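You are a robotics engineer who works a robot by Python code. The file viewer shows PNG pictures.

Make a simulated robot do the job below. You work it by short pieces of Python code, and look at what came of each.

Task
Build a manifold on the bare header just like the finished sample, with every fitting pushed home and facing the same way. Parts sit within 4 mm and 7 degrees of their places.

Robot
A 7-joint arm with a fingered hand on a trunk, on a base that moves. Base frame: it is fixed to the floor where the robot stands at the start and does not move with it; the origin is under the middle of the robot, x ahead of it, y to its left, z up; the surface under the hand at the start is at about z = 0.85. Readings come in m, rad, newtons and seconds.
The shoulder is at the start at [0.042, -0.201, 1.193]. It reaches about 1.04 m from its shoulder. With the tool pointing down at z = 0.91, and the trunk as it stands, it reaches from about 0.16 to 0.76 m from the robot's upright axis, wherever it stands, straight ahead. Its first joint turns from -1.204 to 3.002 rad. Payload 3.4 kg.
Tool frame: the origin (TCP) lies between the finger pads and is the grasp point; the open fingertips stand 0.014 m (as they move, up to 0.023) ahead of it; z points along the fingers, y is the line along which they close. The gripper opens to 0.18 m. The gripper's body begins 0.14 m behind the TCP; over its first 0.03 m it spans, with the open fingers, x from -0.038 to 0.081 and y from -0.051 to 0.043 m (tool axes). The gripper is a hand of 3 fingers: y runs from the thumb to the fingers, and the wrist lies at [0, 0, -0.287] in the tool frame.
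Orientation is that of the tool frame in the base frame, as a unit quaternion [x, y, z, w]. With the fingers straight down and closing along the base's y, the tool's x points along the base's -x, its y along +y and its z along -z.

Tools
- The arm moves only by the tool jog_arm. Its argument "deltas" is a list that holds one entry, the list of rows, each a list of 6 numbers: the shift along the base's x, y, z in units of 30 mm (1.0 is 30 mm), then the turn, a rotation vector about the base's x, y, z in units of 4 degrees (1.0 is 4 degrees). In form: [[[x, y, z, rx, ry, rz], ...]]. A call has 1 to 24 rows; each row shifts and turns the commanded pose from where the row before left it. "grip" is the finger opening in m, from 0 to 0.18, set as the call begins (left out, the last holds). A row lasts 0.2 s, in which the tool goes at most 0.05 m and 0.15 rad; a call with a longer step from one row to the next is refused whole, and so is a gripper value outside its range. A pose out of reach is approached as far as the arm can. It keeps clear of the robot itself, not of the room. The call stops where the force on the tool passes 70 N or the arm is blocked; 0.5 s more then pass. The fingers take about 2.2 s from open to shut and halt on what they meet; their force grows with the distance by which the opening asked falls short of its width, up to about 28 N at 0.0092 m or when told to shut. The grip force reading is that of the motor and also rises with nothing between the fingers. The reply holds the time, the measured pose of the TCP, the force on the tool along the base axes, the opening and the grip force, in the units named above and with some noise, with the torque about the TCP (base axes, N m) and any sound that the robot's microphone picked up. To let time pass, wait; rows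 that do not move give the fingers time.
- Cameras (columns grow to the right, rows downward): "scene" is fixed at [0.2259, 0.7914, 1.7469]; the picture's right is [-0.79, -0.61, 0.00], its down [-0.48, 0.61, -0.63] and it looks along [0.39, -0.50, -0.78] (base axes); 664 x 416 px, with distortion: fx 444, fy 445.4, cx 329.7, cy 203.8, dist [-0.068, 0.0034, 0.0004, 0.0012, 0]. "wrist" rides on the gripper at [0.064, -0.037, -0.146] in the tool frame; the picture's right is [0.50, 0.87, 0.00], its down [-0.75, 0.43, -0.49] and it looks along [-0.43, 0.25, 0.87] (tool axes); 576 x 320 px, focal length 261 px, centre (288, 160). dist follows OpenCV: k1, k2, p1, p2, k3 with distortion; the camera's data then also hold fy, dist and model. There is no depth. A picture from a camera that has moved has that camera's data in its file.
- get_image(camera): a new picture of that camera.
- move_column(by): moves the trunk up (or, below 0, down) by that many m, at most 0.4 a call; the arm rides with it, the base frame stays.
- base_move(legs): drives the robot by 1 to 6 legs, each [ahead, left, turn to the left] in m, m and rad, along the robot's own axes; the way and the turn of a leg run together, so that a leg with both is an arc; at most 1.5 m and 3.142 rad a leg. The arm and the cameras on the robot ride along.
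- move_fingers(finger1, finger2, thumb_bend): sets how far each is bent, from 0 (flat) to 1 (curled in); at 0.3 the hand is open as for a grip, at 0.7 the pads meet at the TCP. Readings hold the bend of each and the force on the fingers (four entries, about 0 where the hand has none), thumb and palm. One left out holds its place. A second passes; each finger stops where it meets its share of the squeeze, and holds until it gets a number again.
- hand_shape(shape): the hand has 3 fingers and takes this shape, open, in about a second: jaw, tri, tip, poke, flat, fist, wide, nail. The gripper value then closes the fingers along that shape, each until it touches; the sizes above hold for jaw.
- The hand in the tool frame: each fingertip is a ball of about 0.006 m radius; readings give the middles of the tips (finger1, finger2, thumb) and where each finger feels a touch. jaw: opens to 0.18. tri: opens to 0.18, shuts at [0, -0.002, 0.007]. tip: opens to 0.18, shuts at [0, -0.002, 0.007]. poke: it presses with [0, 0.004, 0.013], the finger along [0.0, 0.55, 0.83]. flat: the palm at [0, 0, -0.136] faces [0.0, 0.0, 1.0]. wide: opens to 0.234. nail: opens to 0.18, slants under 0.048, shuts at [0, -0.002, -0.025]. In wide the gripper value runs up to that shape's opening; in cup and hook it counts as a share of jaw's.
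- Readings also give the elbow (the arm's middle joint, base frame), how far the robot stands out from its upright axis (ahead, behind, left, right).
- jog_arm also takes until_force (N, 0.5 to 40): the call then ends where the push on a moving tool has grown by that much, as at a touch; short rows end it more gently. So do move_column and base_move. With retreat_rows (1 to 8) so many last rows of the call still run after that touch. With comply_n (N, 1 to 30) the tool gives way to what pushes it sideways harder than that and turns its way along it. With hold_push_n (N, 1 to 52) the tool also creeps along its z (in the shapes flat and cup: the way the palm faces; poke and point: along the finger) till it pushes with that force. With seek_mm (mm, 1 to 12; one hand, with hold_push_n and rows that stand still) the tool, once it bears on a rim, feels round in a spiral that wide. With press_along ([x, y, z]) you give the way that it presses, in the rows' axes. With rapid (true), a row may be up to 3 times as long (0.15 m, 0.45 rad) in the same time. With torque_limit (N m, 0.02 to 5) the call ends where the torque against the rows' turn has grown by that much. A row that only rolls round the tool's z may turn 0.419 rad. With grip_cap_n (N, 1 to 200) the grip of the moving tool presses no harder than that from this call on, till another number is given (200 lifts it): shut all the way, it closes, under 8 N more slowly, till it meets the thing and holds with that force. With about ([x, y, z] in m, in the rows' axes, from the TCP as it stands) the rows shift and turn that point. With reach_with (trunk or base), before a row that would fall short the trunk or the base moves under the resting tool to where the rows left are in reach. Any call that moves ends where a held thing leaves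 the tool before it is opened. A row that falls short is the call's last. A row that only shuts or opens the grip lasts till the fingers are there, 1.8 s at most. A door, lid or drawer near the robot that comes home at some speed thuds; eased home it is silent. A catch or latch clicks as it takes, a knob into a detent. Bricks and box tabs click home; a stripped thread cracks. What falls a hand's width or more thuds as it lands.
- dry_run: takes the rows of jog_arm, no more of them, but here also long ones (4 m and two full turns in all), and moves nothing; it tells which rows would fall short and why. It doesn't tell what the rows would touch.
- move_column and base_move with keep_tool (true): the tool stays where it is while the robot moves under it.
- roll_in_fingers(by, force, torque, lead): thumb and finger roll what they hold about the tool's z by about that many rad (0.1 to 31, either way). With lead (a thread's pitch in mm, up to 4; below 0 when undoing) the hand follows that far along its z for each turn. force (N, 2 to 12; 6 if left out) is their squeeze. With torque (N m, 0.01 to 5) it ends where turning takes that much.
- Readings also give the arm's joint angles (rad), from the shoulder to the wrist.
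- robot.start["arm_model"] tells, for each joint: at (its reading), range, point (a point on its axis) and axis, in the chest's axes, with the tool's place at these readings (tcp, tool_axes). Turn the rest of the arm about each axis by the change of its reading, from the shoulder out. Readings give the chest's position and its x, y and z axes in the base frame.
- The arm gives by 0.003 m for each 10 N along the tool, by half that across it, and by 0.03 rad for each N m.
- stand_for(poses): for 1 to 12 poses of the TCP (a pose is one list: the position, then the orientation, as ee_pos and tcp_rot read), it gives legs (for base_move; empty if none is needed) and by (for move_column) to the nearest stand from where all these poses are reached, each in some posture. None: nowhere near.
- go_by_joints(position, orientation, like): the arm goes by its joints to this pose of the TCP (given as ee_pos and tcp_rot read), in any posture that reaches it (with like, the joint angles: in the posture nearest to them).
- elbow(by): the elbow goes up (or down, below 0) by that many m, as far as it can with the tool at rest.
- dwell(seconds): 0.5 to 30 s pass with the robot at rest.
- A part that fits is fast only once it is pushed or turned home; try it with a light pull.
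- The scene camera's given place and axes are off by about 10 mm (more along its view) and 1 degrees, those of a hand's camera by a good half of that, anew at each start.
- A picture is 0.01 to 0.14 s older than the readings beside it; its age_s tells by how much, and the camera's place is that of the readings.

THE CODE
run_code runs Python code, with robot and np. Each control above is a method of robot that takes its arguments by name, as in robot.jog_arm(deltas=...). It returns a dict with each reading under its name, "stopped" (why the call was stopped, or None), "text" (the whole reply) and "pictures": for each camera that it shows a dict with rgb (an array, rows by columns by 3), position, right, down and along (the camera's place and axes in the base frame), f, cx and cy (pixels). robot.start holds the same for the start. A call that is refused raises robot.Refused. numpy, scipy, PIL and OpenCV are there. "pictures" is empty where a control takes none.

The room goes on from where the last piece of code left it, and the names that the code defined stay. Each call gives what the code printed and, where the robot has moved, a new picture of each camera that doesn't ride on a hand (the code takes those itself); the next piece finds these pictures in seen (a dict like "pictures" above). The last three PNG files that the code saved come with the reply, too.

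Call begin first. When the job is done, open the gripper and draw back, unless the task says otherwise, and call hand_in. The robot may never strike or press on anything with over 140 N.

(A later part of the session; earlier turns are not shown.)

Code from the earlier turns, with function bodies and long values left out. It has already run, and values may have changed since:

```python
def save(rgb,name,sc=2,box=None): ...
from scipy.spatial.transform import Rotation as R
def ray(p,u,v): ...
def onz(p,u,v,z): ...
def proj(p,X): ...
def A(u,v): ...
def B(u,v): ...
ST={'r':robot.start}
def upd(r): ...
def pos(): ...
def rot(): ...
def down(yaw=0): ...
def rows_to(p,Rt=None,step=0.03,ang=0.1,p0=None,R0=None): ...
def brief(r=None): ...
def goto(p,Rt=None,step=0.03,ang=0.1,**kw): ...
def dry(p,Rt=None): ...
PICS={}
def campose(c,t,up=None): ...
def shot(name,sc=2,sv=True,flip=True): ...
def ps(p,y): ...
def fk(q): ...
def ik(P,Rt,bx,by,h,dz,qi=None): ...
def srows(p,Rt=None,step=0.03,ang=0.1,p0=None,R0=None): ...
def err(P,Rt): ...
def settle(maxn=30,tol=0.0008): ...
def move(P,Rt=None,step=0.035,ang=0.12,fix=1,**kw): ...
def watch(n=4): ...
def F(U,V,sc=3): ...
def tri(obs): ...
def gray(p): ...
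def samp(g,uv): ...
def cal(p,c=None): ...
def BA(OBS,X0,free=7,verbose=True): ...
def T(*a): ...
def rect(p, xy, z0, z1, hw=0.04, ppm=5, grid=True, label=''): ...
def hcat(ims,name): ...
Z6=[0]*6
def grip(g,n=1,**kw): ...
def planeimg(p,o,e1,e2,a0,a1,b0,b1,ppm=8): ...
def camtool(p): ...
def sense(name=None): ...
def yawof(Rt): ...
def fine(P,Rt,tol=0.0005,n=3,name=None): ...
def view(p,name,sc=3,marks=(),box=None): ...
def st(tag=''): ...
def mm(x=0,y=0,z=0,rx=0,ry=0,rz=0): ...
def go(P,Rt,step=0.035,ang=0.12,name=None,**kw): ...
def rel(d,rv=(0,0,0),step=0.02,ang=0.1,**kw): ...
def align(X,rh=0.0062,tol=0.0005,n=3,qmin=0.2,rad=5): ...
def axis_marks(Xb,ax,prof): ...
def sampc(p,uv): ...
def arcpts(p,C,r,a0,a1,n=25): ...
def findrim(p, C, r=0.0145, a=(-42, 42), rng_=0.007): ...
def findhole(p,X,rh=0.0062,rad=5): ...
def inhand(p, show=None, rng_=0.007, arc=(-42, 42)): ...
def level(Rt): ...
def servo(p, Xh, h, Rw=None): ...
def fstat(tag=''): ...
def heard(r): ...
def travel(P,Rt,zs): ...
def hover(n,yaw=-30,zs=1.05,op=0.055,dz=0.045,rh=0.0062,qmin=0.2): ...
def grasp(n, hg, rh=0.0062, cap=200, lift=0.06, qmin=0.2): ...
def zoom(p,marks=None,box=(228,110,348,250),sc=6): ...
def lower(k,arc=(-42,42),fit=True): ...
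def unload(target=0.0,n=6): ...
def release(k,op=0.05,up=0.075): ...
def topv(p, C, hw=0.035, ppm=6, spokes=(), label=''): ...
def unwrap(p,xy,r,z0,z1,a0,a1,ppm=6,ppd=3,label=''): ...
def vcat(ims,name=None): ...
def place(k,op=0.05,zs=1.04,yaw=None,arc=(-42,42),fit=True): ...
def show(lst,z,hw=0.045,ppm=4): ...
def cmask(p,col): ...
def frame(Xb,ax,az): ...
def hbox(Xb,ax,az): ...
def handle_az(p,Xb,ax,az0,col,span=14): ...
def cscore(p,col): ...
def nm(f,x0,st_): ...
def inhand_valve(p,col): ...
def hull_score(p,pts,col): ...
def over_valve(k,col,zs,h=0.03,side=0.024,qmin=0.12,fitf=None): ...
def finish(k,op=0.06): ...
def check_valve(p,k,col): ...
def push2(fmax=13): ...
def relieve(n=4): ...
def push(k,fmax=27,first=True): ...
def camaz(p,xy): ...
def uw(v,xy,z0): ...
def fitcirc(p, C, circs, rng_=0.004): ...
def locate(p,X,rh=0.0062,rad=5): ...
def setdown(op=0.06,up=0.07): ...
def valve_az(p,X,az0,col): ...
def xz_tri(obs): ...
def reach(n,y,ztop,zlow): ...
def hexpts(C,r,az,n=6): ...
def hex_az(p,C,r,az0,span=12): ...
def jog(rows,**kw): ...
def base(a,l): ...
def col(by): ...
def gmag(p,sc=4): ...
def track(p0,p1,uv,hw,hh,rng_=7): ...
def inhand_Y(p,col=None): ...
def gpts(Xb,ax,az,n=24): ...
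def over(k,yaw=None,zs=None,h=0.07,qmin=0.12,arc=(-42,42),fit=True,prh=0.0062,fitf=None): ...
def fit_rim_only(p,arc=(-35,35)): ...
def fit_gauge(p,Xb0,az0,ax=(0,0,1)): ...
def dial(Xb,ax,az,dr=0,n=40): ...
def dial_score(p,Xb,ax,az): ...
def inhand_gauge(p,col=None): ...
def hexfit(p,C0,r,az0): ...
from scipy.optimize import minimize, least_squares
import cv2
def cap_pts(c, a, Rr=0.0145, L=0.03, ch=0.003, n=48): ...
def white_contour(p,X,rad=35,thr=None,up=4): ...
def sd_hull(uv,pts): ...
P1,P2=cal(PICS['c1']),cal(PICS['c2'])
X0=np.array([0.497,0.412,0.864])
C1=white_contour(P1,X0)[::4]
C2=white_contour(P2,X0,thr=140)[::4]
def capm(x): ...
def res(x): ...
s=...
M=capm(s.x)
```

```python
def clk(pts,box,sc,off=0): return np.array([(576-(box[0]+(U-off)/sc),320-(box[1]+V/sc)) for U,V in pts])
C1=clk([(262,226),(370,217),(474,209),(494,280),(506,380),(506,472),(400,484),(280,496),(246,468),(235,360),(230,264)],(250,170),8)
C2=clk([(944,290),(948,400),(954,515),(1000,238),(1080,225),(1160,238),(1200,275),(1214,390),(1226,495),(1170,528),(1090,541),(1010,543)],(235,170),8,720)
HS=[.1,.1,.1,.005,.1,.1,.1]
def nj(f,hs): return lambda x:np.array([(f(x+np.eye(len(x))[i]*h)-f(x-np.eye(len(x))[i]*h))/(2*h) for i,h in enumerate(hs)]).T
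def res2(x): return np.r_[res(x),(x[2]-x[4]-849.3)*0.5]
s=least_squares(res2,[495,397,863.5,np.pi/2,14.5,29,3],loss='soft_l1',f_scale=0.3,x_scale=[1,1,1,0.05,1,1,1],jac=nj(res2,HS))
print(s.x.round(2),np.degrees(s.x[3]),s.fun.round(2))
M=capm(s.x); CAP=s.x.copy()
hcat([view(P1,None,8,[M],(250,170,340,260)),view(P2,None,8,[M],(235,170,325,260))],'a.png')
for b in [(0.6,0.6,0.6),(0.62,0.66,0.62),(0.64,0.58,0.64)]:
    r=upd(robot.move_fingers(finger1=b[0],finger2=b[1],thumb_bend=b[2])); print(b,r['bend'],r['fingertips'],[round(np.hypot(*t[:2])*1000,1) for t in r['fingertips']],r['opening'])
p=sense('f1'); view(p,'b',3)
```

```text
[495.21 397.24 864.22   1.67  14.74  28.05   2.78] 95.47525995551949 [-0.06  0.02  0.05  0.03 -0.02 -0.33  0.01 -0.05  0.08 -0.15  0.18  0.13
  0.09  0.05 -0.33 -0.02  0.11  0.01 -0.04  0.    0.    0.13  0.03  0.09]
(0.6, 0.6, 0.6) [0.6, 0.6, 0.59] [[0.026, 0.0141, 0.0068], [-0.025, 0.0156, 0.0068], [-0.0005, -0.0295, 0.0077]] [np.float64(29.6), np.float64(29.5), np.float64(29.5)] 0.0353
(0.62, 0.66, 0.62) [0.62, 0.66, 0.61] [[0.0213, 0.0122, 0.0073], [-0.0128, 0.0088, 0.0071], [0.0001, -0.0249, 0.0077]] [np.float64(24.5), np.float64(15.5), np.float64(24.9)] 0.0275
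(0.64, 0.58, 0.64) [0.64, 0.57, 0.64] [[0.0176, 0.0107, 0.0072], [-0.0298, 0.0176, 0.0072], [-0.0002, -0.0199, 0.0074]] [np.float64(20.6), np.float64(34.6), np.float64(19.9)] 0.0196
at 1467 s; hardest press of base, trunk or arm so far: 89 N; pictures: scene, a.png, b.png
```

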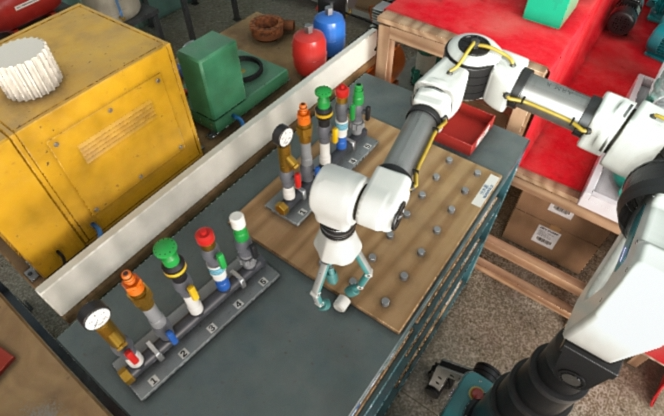

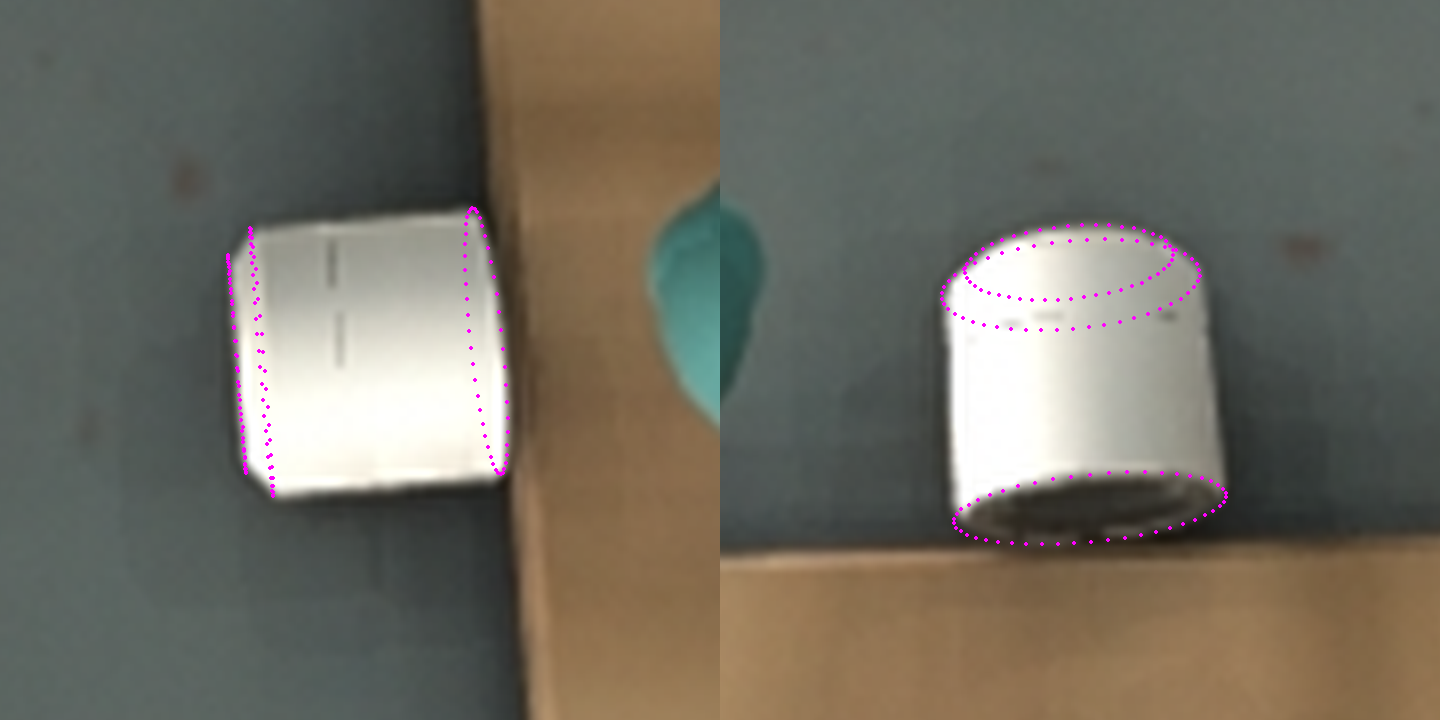

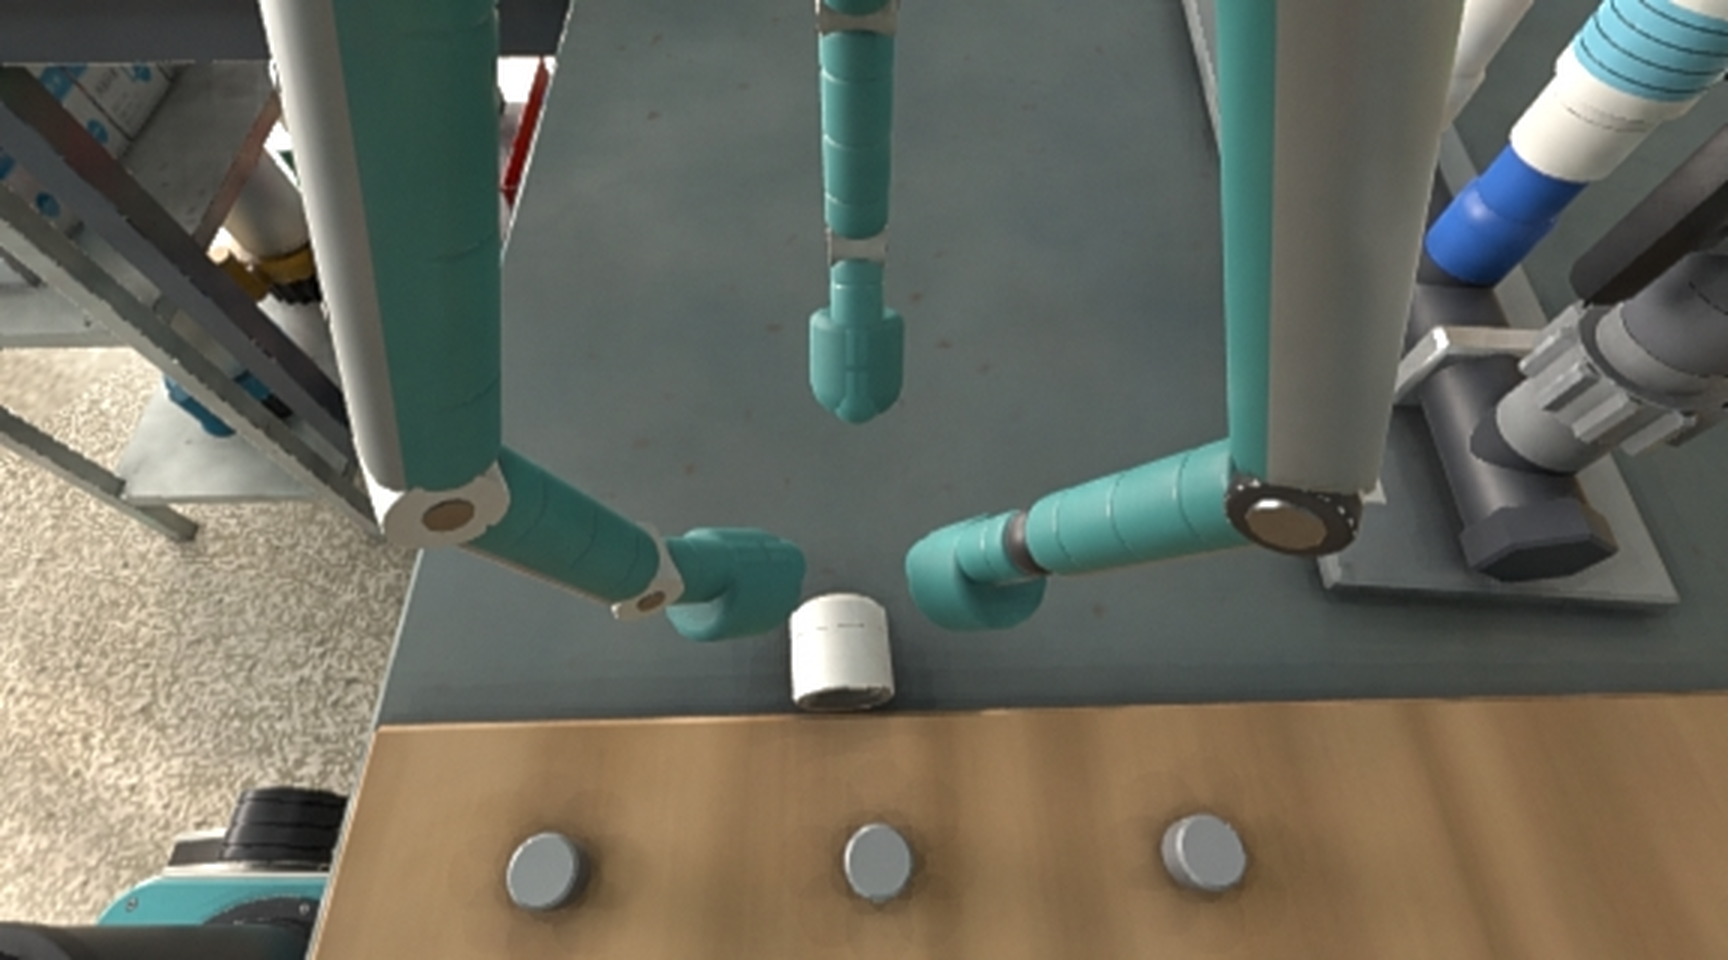

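```python
F2=np.array([-0.8660254,0.5,0])
def horiz(az,pitch=90):
    return R.from_euler('z',az,degrees=True)*R.from_euler('y',-pitch,degrees=True)*down(-30)
print(horiz(15).apply(F2).round(3),horiz(15).apply([0,0,1]).round(3))
def dryseq(seq):
    rows=[];P0=pos();R0=rot()
    for P,Rt in seq:
        rr=rows_to(np.array(P,float),Rt,0.1,0.3,P0,R0); rows+=rr; P0=np.array(P,float); R0=Rt
    print(len(rows),'rows'); print(robot.dry_run(deltas=[[list(map(float,x)) for x in rows]])['text'])
dryseq([([0.5,0.42,1.15],down(60)),([0.62,0.0,1.2],down(-15)),([0.68,-0.05,1.2],horiz(15)),([0.769,-0.03,1.15],horiz(15)),([0.769,-0.03,1.065],horiz(15))])
print(robot.stand_for(poses=[[0.769,-0.03,1.07]+list(horiz(15).as_quat()),[0.68,-0.05,1.2]+list(horiz(15).as_quat())]))
print(robot.start['arm_model'])
```

```text
[-0.  0.  1.] [ 0.966  0.259 -0.   ]
17 rows
every row is in reach
fingertips at the last pose, as now bent (base frame): [[0.771, -0.01, 1.054], [0.776, -0.026, 1.099], [0.78, -0.044, 1.054]]
{'stopped': None, 'text': 'legs: []\nby: 0.0', 'legs': [], 'by': 0.0, 'pictures': {}}
{'at': [1.7935, 0.45466, -1.13377, 1.84446, 1.85738, -2.01062, -0.08727], 'range': [[-1.15192, 2.96706], [-0.40143, 2.56563], [-2.56563, 2.56563], [0.03491, 2.51327], [-2.86234, 2.86234], [-2.00713, 2.00713], [-3.00197, 3.00197]], 'point': [[0.0157, -0.1224, 0.0007], [0.0157, -0.1973, 0.001], [0.1167, -0.248, 0.0244], [0.3619, -0.34, 0.095], [0.3967, -0.2438, 0.1541], [0.4736, -0.0313, 0.2621], [0.478, -0.0316, 0.2073]], 'axis': [[-0.0002, -1.0, 0.003], [0.2243, -0.003, -0.9745], [0.8754, -0.4387, 0.2028], [-0.3844, -0.3776, 0.8424], [0.0456, 0.9036, 0.4259], [0.9931, -0.0871, 0.0786], [0.0784, -0.0053, -0.9969]], 'slides': [False, False, False, False, False, False, False], 'tcp': [0.4962, -0.0328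, -0.0242], 'tool_axes': [[-0.9969, -0.0001, -0.0784], [0.0003, 1.0, -0.0053], [0.0784, -0.0053, -0.9969]]}
at 1467 s; hardest press of base, trunk or arm so far: 89 N; pictures: scene
```

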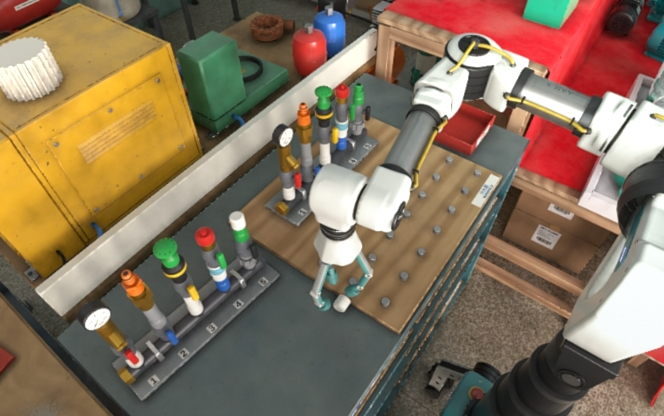

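```python
r=upd(robot.move_fingers(finger1=0.595,finger2=0.635,thumb_bend=0.595)); print(r['fingertips'])
AX=np.array([np.cos(CAP[3]),np.sin(CAP[3]),0]); MO=CAP[:3]/1000
YC=np.degrees(CAP[3])-30
Pc=MO+AX*0.0215; print(Pc,YC)
p=go(np.r_[Pc[:2],0.905],down(YC),step=0.015); p=fine(np.r_[Pc[:2],0.905],down(YC),tol=0.0007,name='c3')
print(p['tcp'].round(4),yawof(p['tcprot']))
view(p,'a.png'[:-4],8,[capm(CAP)],(215,110,360,250))
```

```text
[[0.0257, 0.0149, 0.0074], [-0.0191, 0.0108, 0.0068], [0.0, -0.0304, 0.0071]]
[0.49315444 0.41863971 0.86422308] 65.47525995551949
[0.4943 0.418  0.9072] 65.43713339834619
at 1473 s; hardest press of base, trunk or arm so far: 89 N; pictures: scene, a.png
```

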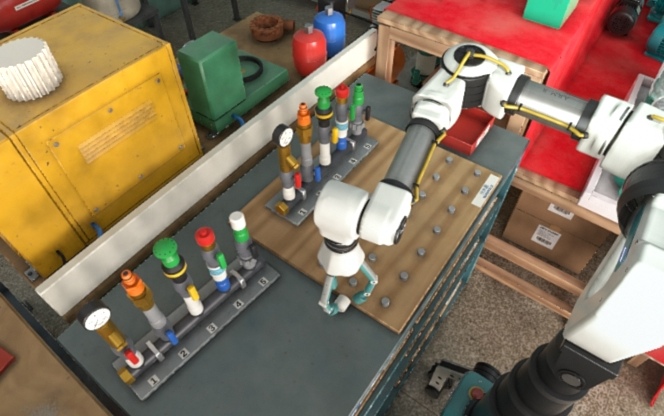

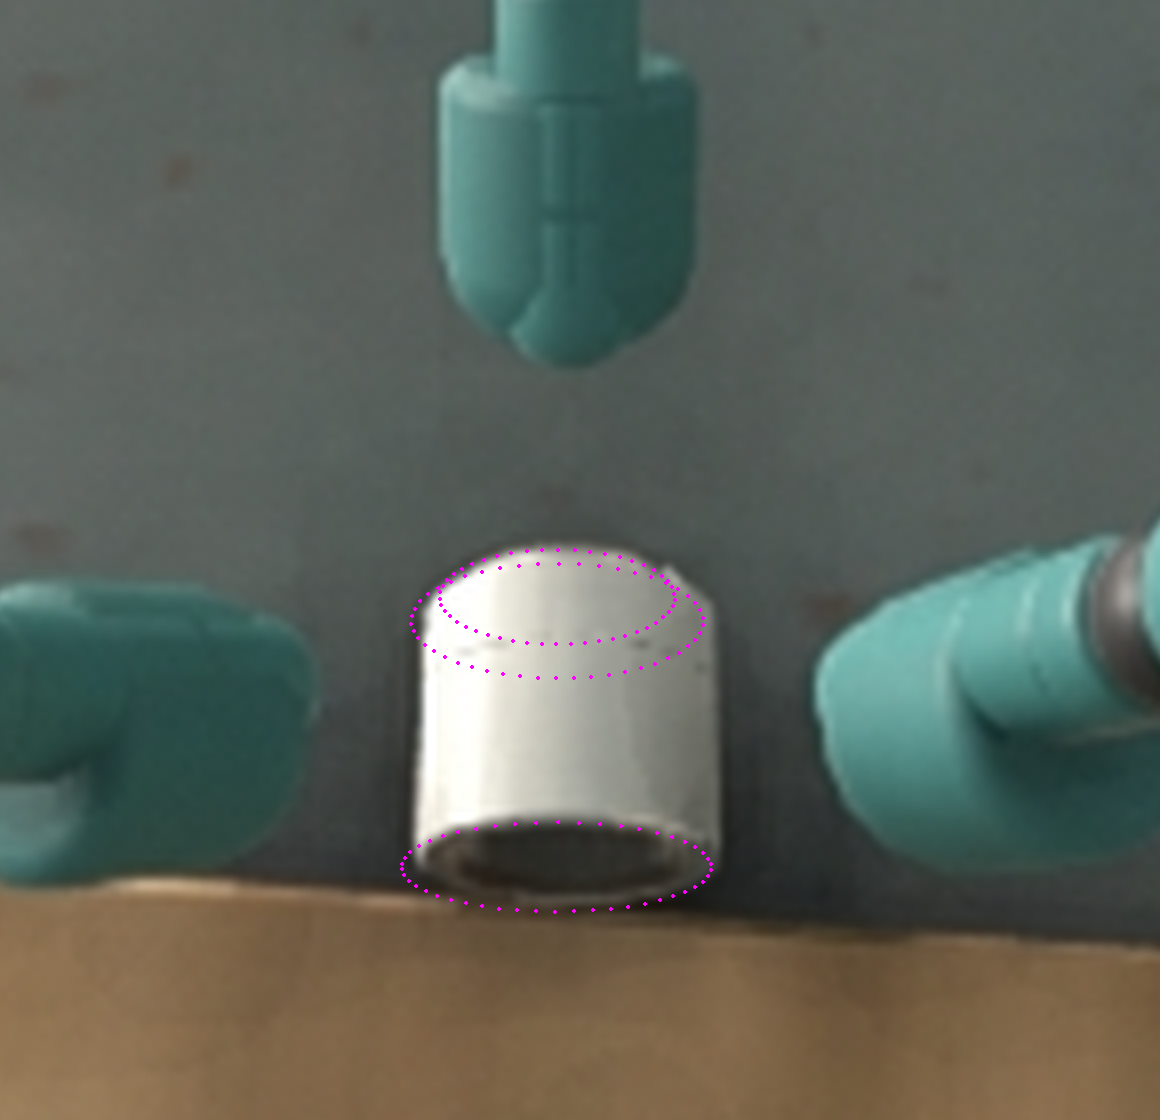

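```python
zs=[sense()['tcp'] for i in range(5)]; print(np.mean(zs,0).round(4),np.std(zs,0).round(4))
z=np.mean(zs,0)[2]
r=rel([0,0,0.872-z],step=0.005,until_force=2); print(r['stopped']); jog([Z6]*3); fstat('down')
zs=[sense()['tcp'] for i in range(5)]; print(np.mean(zs,0).round(4),np.std(zs,0).round(4),ST['r']['finger forces'],ST['r'].get('touch'))
p=sense('c4'); view(p,'a',8,[capm(CAP)],(215,100,360,240))
```

```text
[0.4943 0.418  0.9072] [0. 0. 0.]
STOPPED stopped in row 13: the force on the tool changed by as much as was asked; the commanded pose now lies on the row's line, as far along as the tool got
stopped in row 13: the force on the tool changed by as much as was asked; the commanded pose now lies on the row's line, as far along as the tool got
down [494.2 418.3 872.2] F [0.54, 2.42, 0.69] T [0.01, 0.06, -0.07] op 0.0391 None []
[0.494  0.4198 0.8719] [0. 0. 0.] [2.5, 0.0, 0.0, 0.0, 0.0, 0.0] [[0.0343, 0.0152, 0.0104], None, None]
at 1477 s; hardest press of base, trunk or arm so far: 89 N; pictures: scene, a.png
```

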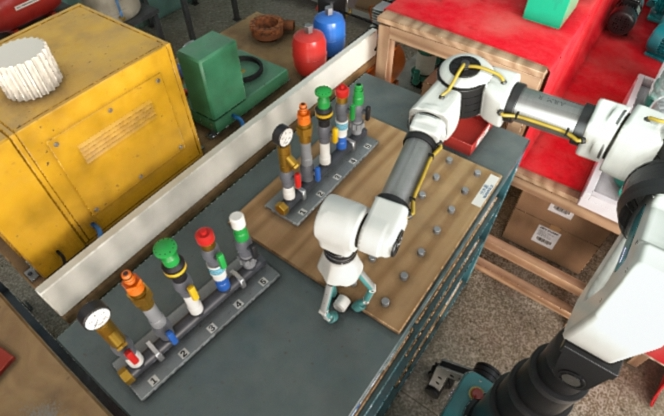

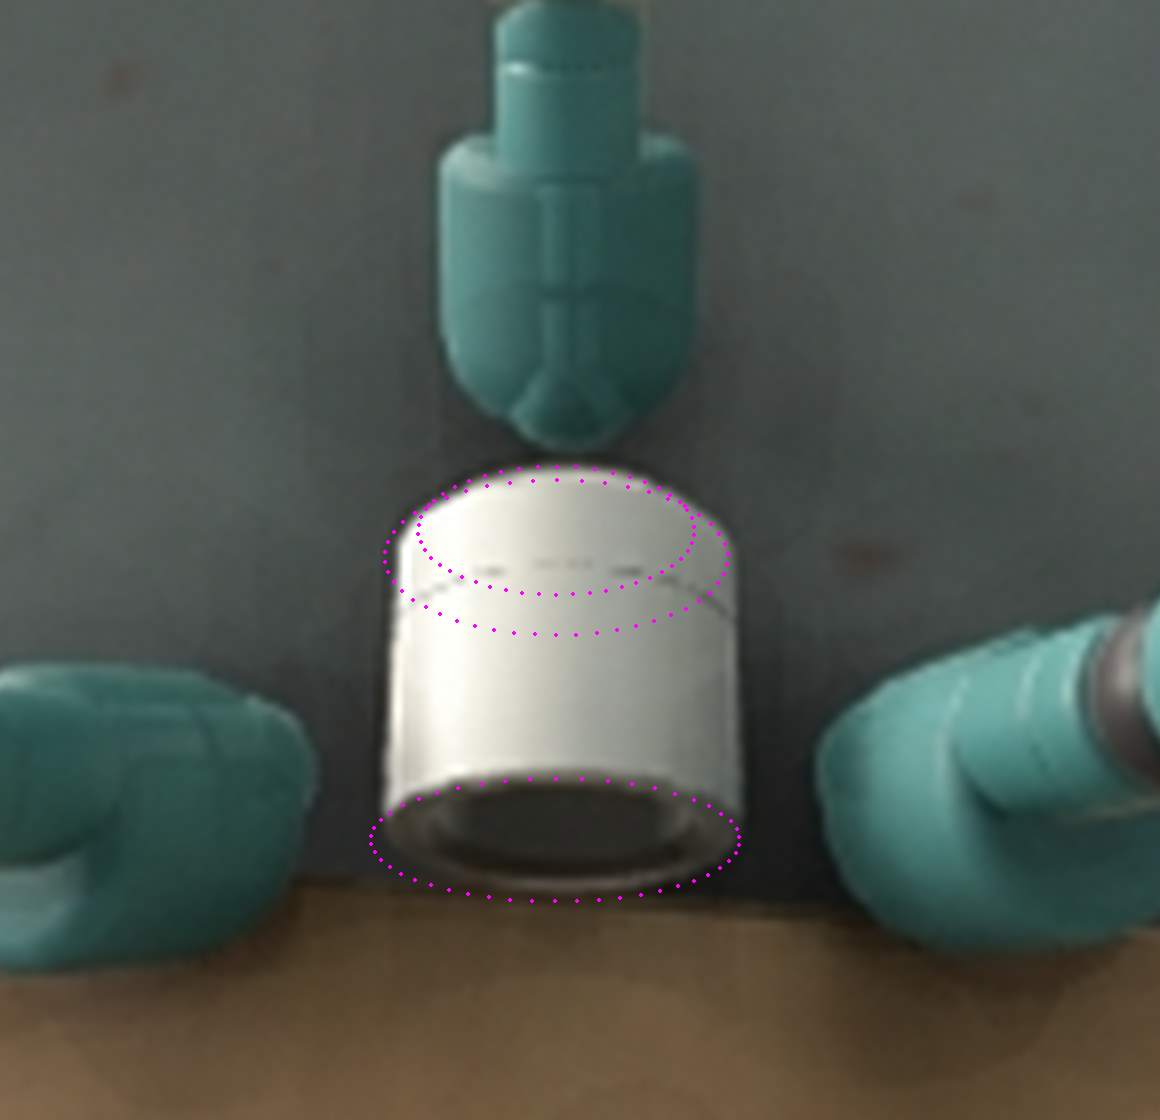

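```python
r=upd(robot.move_fingers(finger1=0.612,finger2=0.655,thumb_bend=0.612)); print(r['fingertips'],r['finger forces'])
jog([Z6]*3); fstat('a')
r=jog([mm(0,0,-0.5)]*5+[Z6]*3,until_force=2); jog([Z6]*3); fstat('down'); print(ST['r']['finger forces'],ST['r'].get('touch'))
p=sense('c5'); print(p['tcp'].round(4)); view(p,'a',8,[capm(CAP)],(215,100,360,240))
```

```text
[[0.0224, 0.013, 0.0076], [-0.016, 0.0089, 0.0077], [0.0002, -0.0274, 0.0067]] [0.1, 0.0, 0.0, 0.0, 0.1, 0.0]
a [494.8 417.3 871.8] F [0.03, 0.06, 0.18] T [0.01, 0.01, 0.05] op 0.0316 None []
down [494.3 418.7 868.8] F [-0.21, 0.17, 0.29] T [0.01, 0.02, 0.01] op 0.0316 None []
[0.1, 0.1, 0.0, 0.0, 0.1, 0.0] None
[0.4937 0.4188 0.8692]
at 1482 s; hardest press of base, trunk or arm so far: 89 N; pictures: scene, a.png
```

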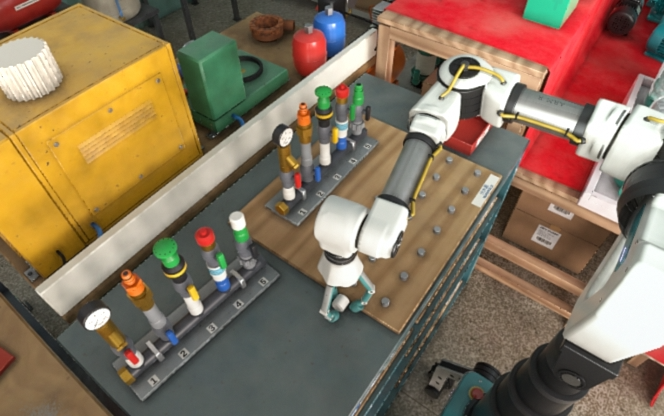

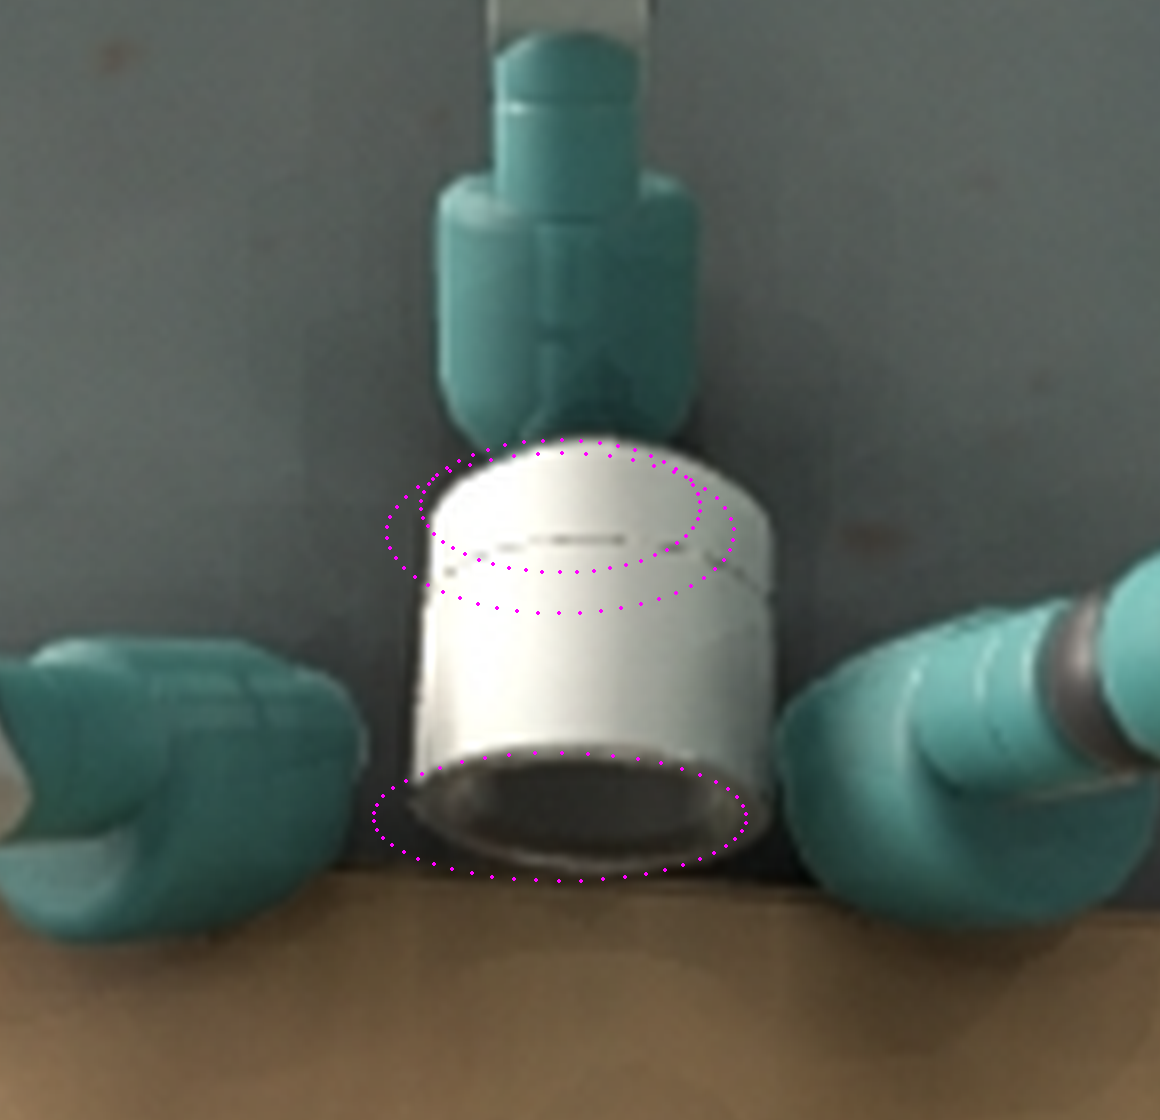

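```python
def mf(a=None,b=None,c=None):
    kw={k:v for k,v in dict(finger1=a,finger2=b,thumb_bend=c).items() if v is not None}
    r=upd(robot.move_fingers(**kw)); print((a,b,c),'rho',[round(float(np.hypot(*t[:2]))*1000,1) for t in r['fingertips']],'F',r['finger forces'],r.get('touch'),r['stopped']); return r
mf(0.62,0.666,0.62); i1=view(sense(),None,5,box=(215,100,360,240))
mf(0.628,0.670,0.628); i2=view(sense(),None,5,box=(215,100,360,240))
hcat([i1,i2],'a.png')
```

```text
(0.62, 0.666, 0.62) rho [24.8, 16.0, 23.6] F [0.0, 0.1, 0.0, 0.0, 0.0, 0.0] None None
(0.628, 0.67, 0.628) rho [24.8, 14.1, 23.6] F [0.0, 0.1, 0.1, 0.0, 0.0, 0.0] None None
at 1483 s; hardest press of base, trunk or arm so far: 89 N; pictures: scene, a.png
```

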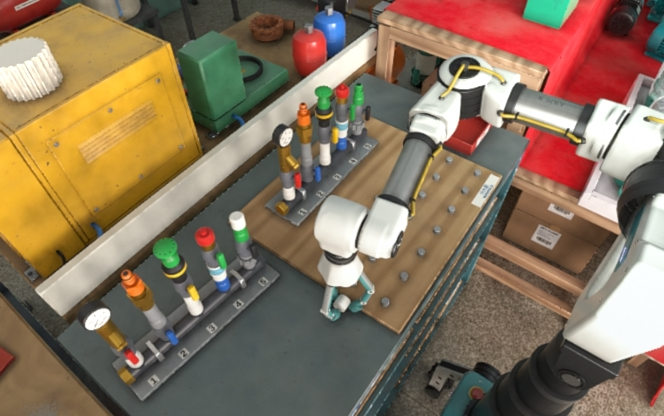

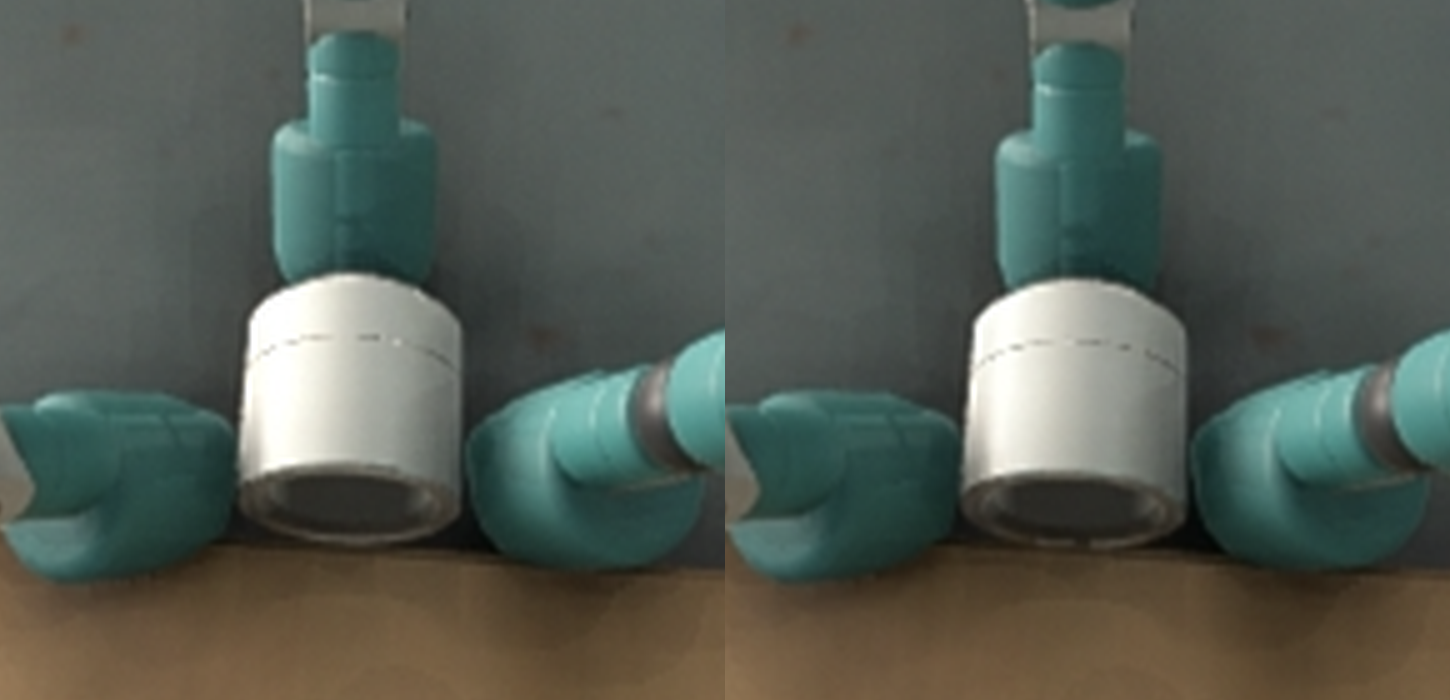

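```python
mf(0.645,None,0.645); r=upd(robot.dwell(seconds=0.5)); print(r['finger forces'],r.get('touch'),r['mean force'],r['bend']); i1=view(sense(),None,5,box=(215,100,360,240))
mf(0.665,None,0.665); r=upd(robot.dwell(seconds=0.5)); print(r['finger forces'],r.get('touch'),r['mean force'],r['bend']); i2=view(sense(),None,5,box=(215,100,360,240))
hcat([i1,i2],'a.png')
```

```text
(0.645, None, 0.645) rho [21.1, 13.6, 20.1] F [6.6, 1.7, 0.0, 0.0, 7.2, 0.0] [[0.0157, 0.0081, 0.0068], [-0.0079, 0.004, 0.0077], [0.0023, -0.017, 0.007]] None
[6.6, 1.6, 0.1, 0.0, 7.2, 0.0] [[0.0168, 0.0067, 0.006], [-0.0077, 0.0041, 0.008], [0.0016, -0.0181, 0.0063]] [0.5, -0.09, 0.8] [0.64, 0.67, 0.65]
(0.665, None, 0.665) rho [22.9, 14.2, 16.0] F [11.5, 2.7, 0.0, 0.1, 13.6, 0.0] [[0.0161, 0.0103, 0.0092], [-0.0074, 0.0043, 0.0081], [0.0015, -0.0133, 0.0084]] None
[11.4, 2.7, 0.0, 0.0, 13.6, 0.0] [[0.0162, 0.0111, 0.0091], [-0.0078, 0.0059, 0.0081], [0.0021, -0.0135, 0.0077]] [0.71, -0.39, 2.04] [0.62, 0.66, 0.67]
at 1486 s; hardest press of base, trunk or arm so far: 89 N; pictures: scene, a.png
```

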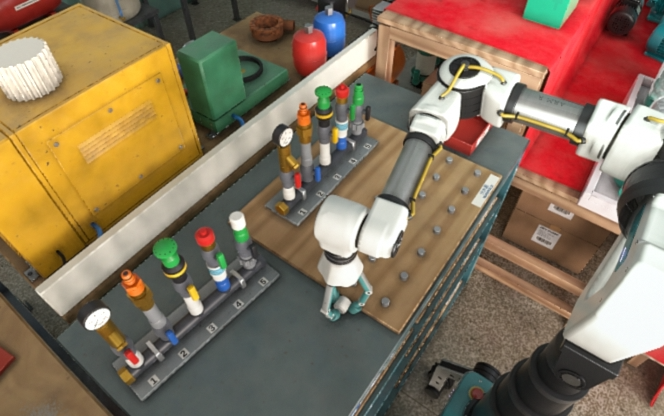

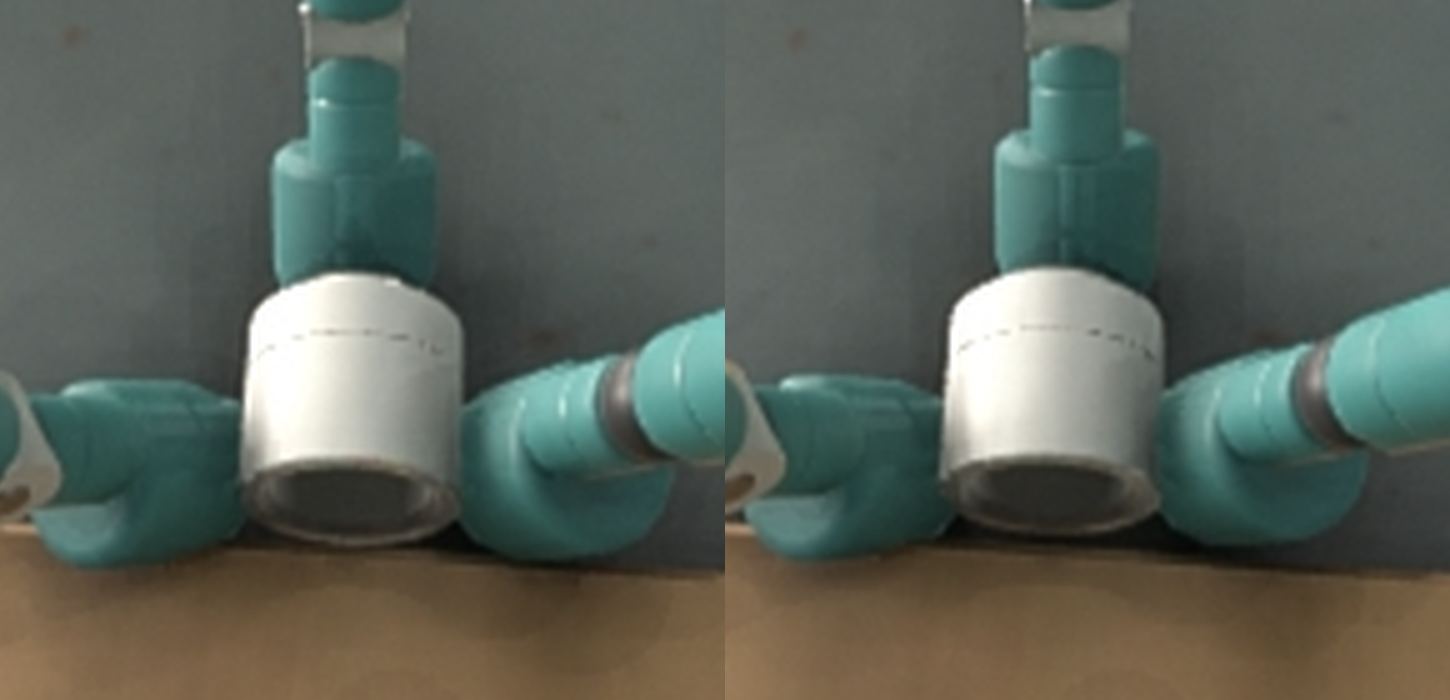

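```python
def fs(): r=ST['r']; print('  rho',[round(float(np.hypot(*t[:2]))*1000,1) for t in r['fingertips']],'F',r['finger forces'],r.get('touch'),r.get('mean force'),r['stopped'])
rel([0,0,0.015],step=0.004); jog([Z6]*2); fs(); i1=view(sense('h1'),None,5,box=(215,100,360,240))
upd(robot.dwell(seconds=4)); fs(); i2=view(sense('h2'),None,5,box=(215,100,360,240))
hcat([i1,i2],'a.png')
view(sense(),'b',10,box=(235,130,335,230))
```

```text
rho [22.9, 14.2, 16.0] F [11.8, 2.3, 0.1, 0.0, 13.3, 0.1] [[0.0163, 0.0109, 0.0093], [-0.0079, 0.0056, 0.0078], [0.0022, -0.0128, 0.0078]] [0.28, -0.01, 0.12] None
  rho [22.9, 14.2, 16.0] F [11.8, 2.4, 0.0, 0.0, 13.2, 0.0] [[0.0161, 0.0107, 0.0087], [-0.0075, 0.0058, 0.0075], [0.0016, -0.0129, 0.0086]] [0.04, -0.06, -0.02] None
at 1492 s; hardest press of base, trunk or arm so far: 89 N; pictures: scene, a.png, b.png
```

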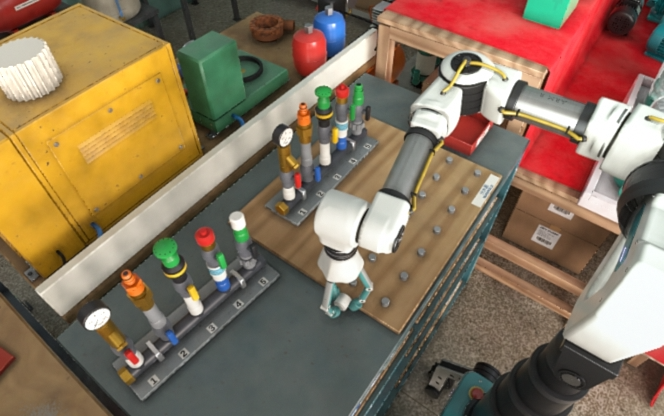

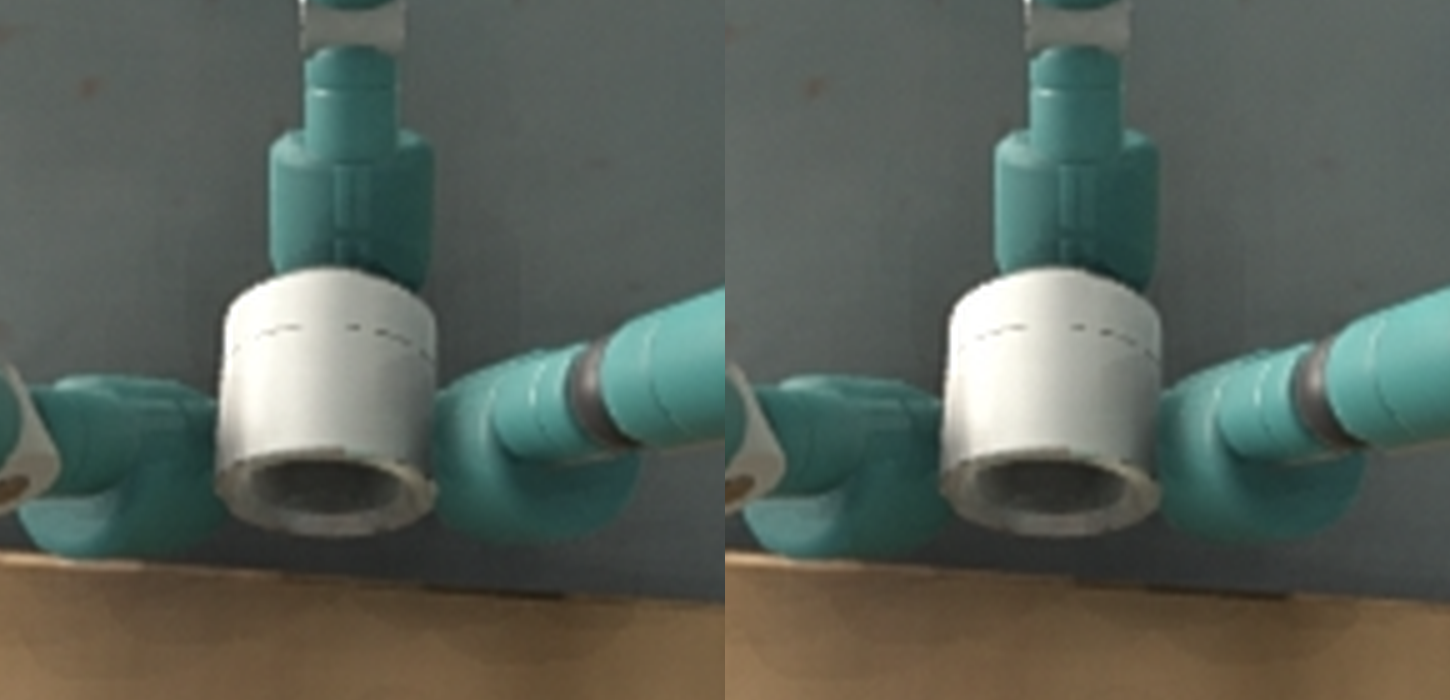

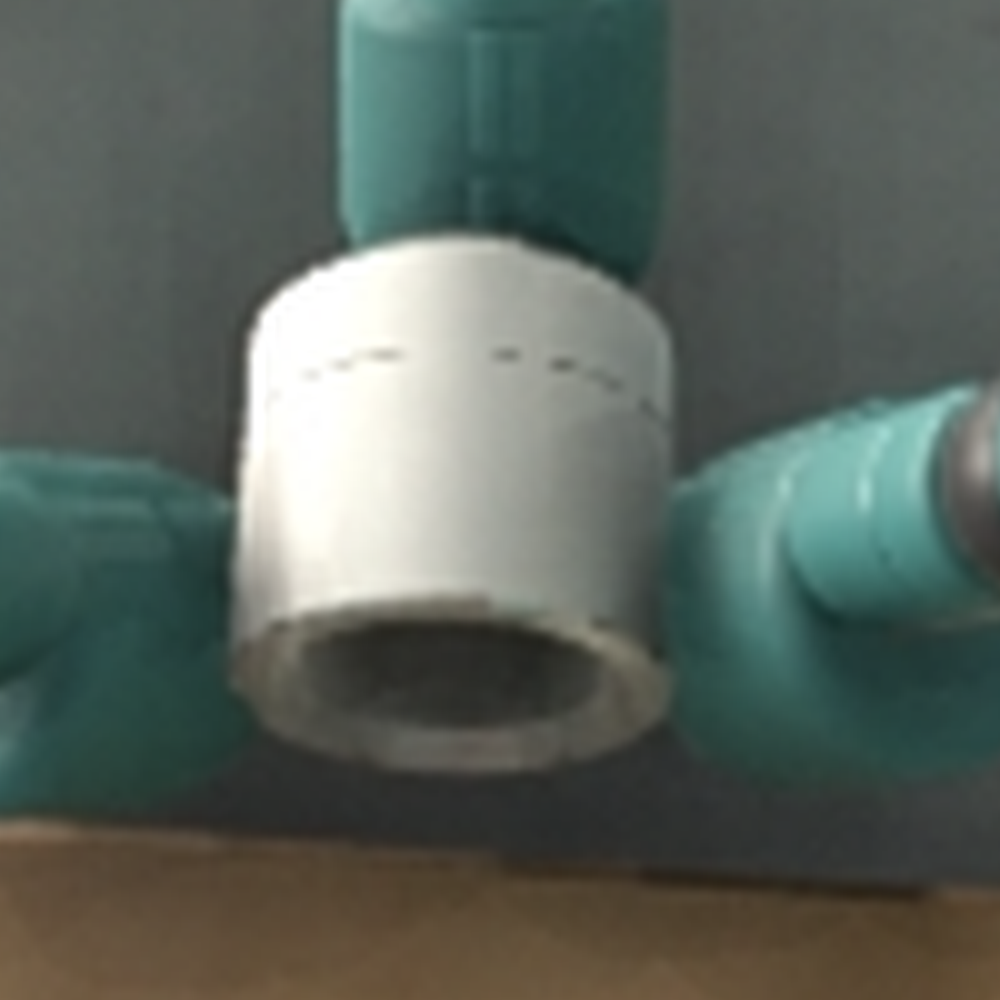

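```python
pin=sense('h3')
LAT=np.cross([0,0,1],F2)
def axis_t(al,be):  # tool-frame axis, mouth -> closed end
    v=F2+al*LAT+be*np.array([0,0,1.]); return v/np.linalg.norm(v)
def ring(c,a,r,n=120):
    u=np.cross(a,[0.3,0.5,0.8]); u/=np.linalg.norm(u); v=np.cross(a,u); t=np.linspace(0,2*np.pi,n,endpoint=False)
    return c+r*(np.outer(np.cos(t),u)+np.outer(np.sin(t),v))
def W(p,X): return p['tcp']+p['tcprot'].apply(X)
def fitcap(p,sil,rim,x0,Rr=0.01475,L=0.028,zprior=None):
    def f(x):
        c=x[:3]/1000; a=axis_t(x[3],x[4])
        out=[sd_hull(proj(p,W(p,cap_pts(c,a,Rr,L,0.0028))),sil),sd_hull(proj(p,W(p,ring(c,a,Rr))),rim)]
        if zprior is not None: out.append([(x[2]-zprior)*0.1])
        return np.concatenate(out)
    s=least_squares(f,x0,x_scale=[1,1,1,.05,.05],jac=nj(f,[.1,.1,.1,.005,.005])); 
    cov=np.linalg.inv(s.jac.T@s.jac)*0.25**2
    print(s.x[:3].round(1),np.degrees(s.x[3:]).round(1),'rms %.2f'%np.sqrt(np.mean(s.fun**2)),'sd',np.sqrt(np.diag(cov))[:3].round(1),np.degrees(np.sqrt(np.diag(cov))[3:]).round(1))
    return s.x
sil=clk([(238,520),(247,365),(672,350),(671,500),(460,235),(350,252),(280,295),(570,253),(640,298)],(235,130),10)
rim=clk([(450,594),(230,672),(672,690),(460,773),(290,617),(600,622),(300,742),(600,746)],(235,130),10)
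xc=fitcap(pin,sil,rim,np.r_[-F2*19+[0,0,5],0,0])
c=xc[:3]/1000;a=axis_t(*xc[3:]); print('axial',c@F2*1000,'lat',c@LAT*1000)
view(pin,'a',10,[W(pin,cap_pts(c,a,0.01475,0.028,0.0028))],box=(235,130,335,230))
# same fit on the picture before closing (known: lying flat)
p4=cal(PICS['c4']); 
sil4=clk([(388,740),(396,560),(738,550),(741,720),(565,464),(470,482),(660,482)],(215,100),8)
rim4=clk([(565,769),(384,828),(744,826),(565,892),(460,783),(670,783),(460,878),(670,877)],(215,100),8)
x4=fitcap(p4,sil4,rim4,np.r_[-F2*19+[0,0,5],0,0]); print(W(p4,x4[:3]/1000),p4['tcprot'].apply(axis_t(*x4[3:])))
```

```text
[16.7 -5.2 10. ] [0.9 1.7] rms 0.23 sd [0.2 0.1 0.4] [0.3 0.3]
axial -17.078824806013124 lat -3.818563524546559
[ 18.1 -10.3  10.2] [ 0.3 -0.7] rms 0.17 sd [0.2 0.1 0.5] [0.3 0.3]
[0.49576217 0.39900219 0.86171628] [-0.08893835  0.99599204  0.00947766]
at 1492 s; hardest press of base, trunk or arm so far: 89 N; pictures: a.png
```

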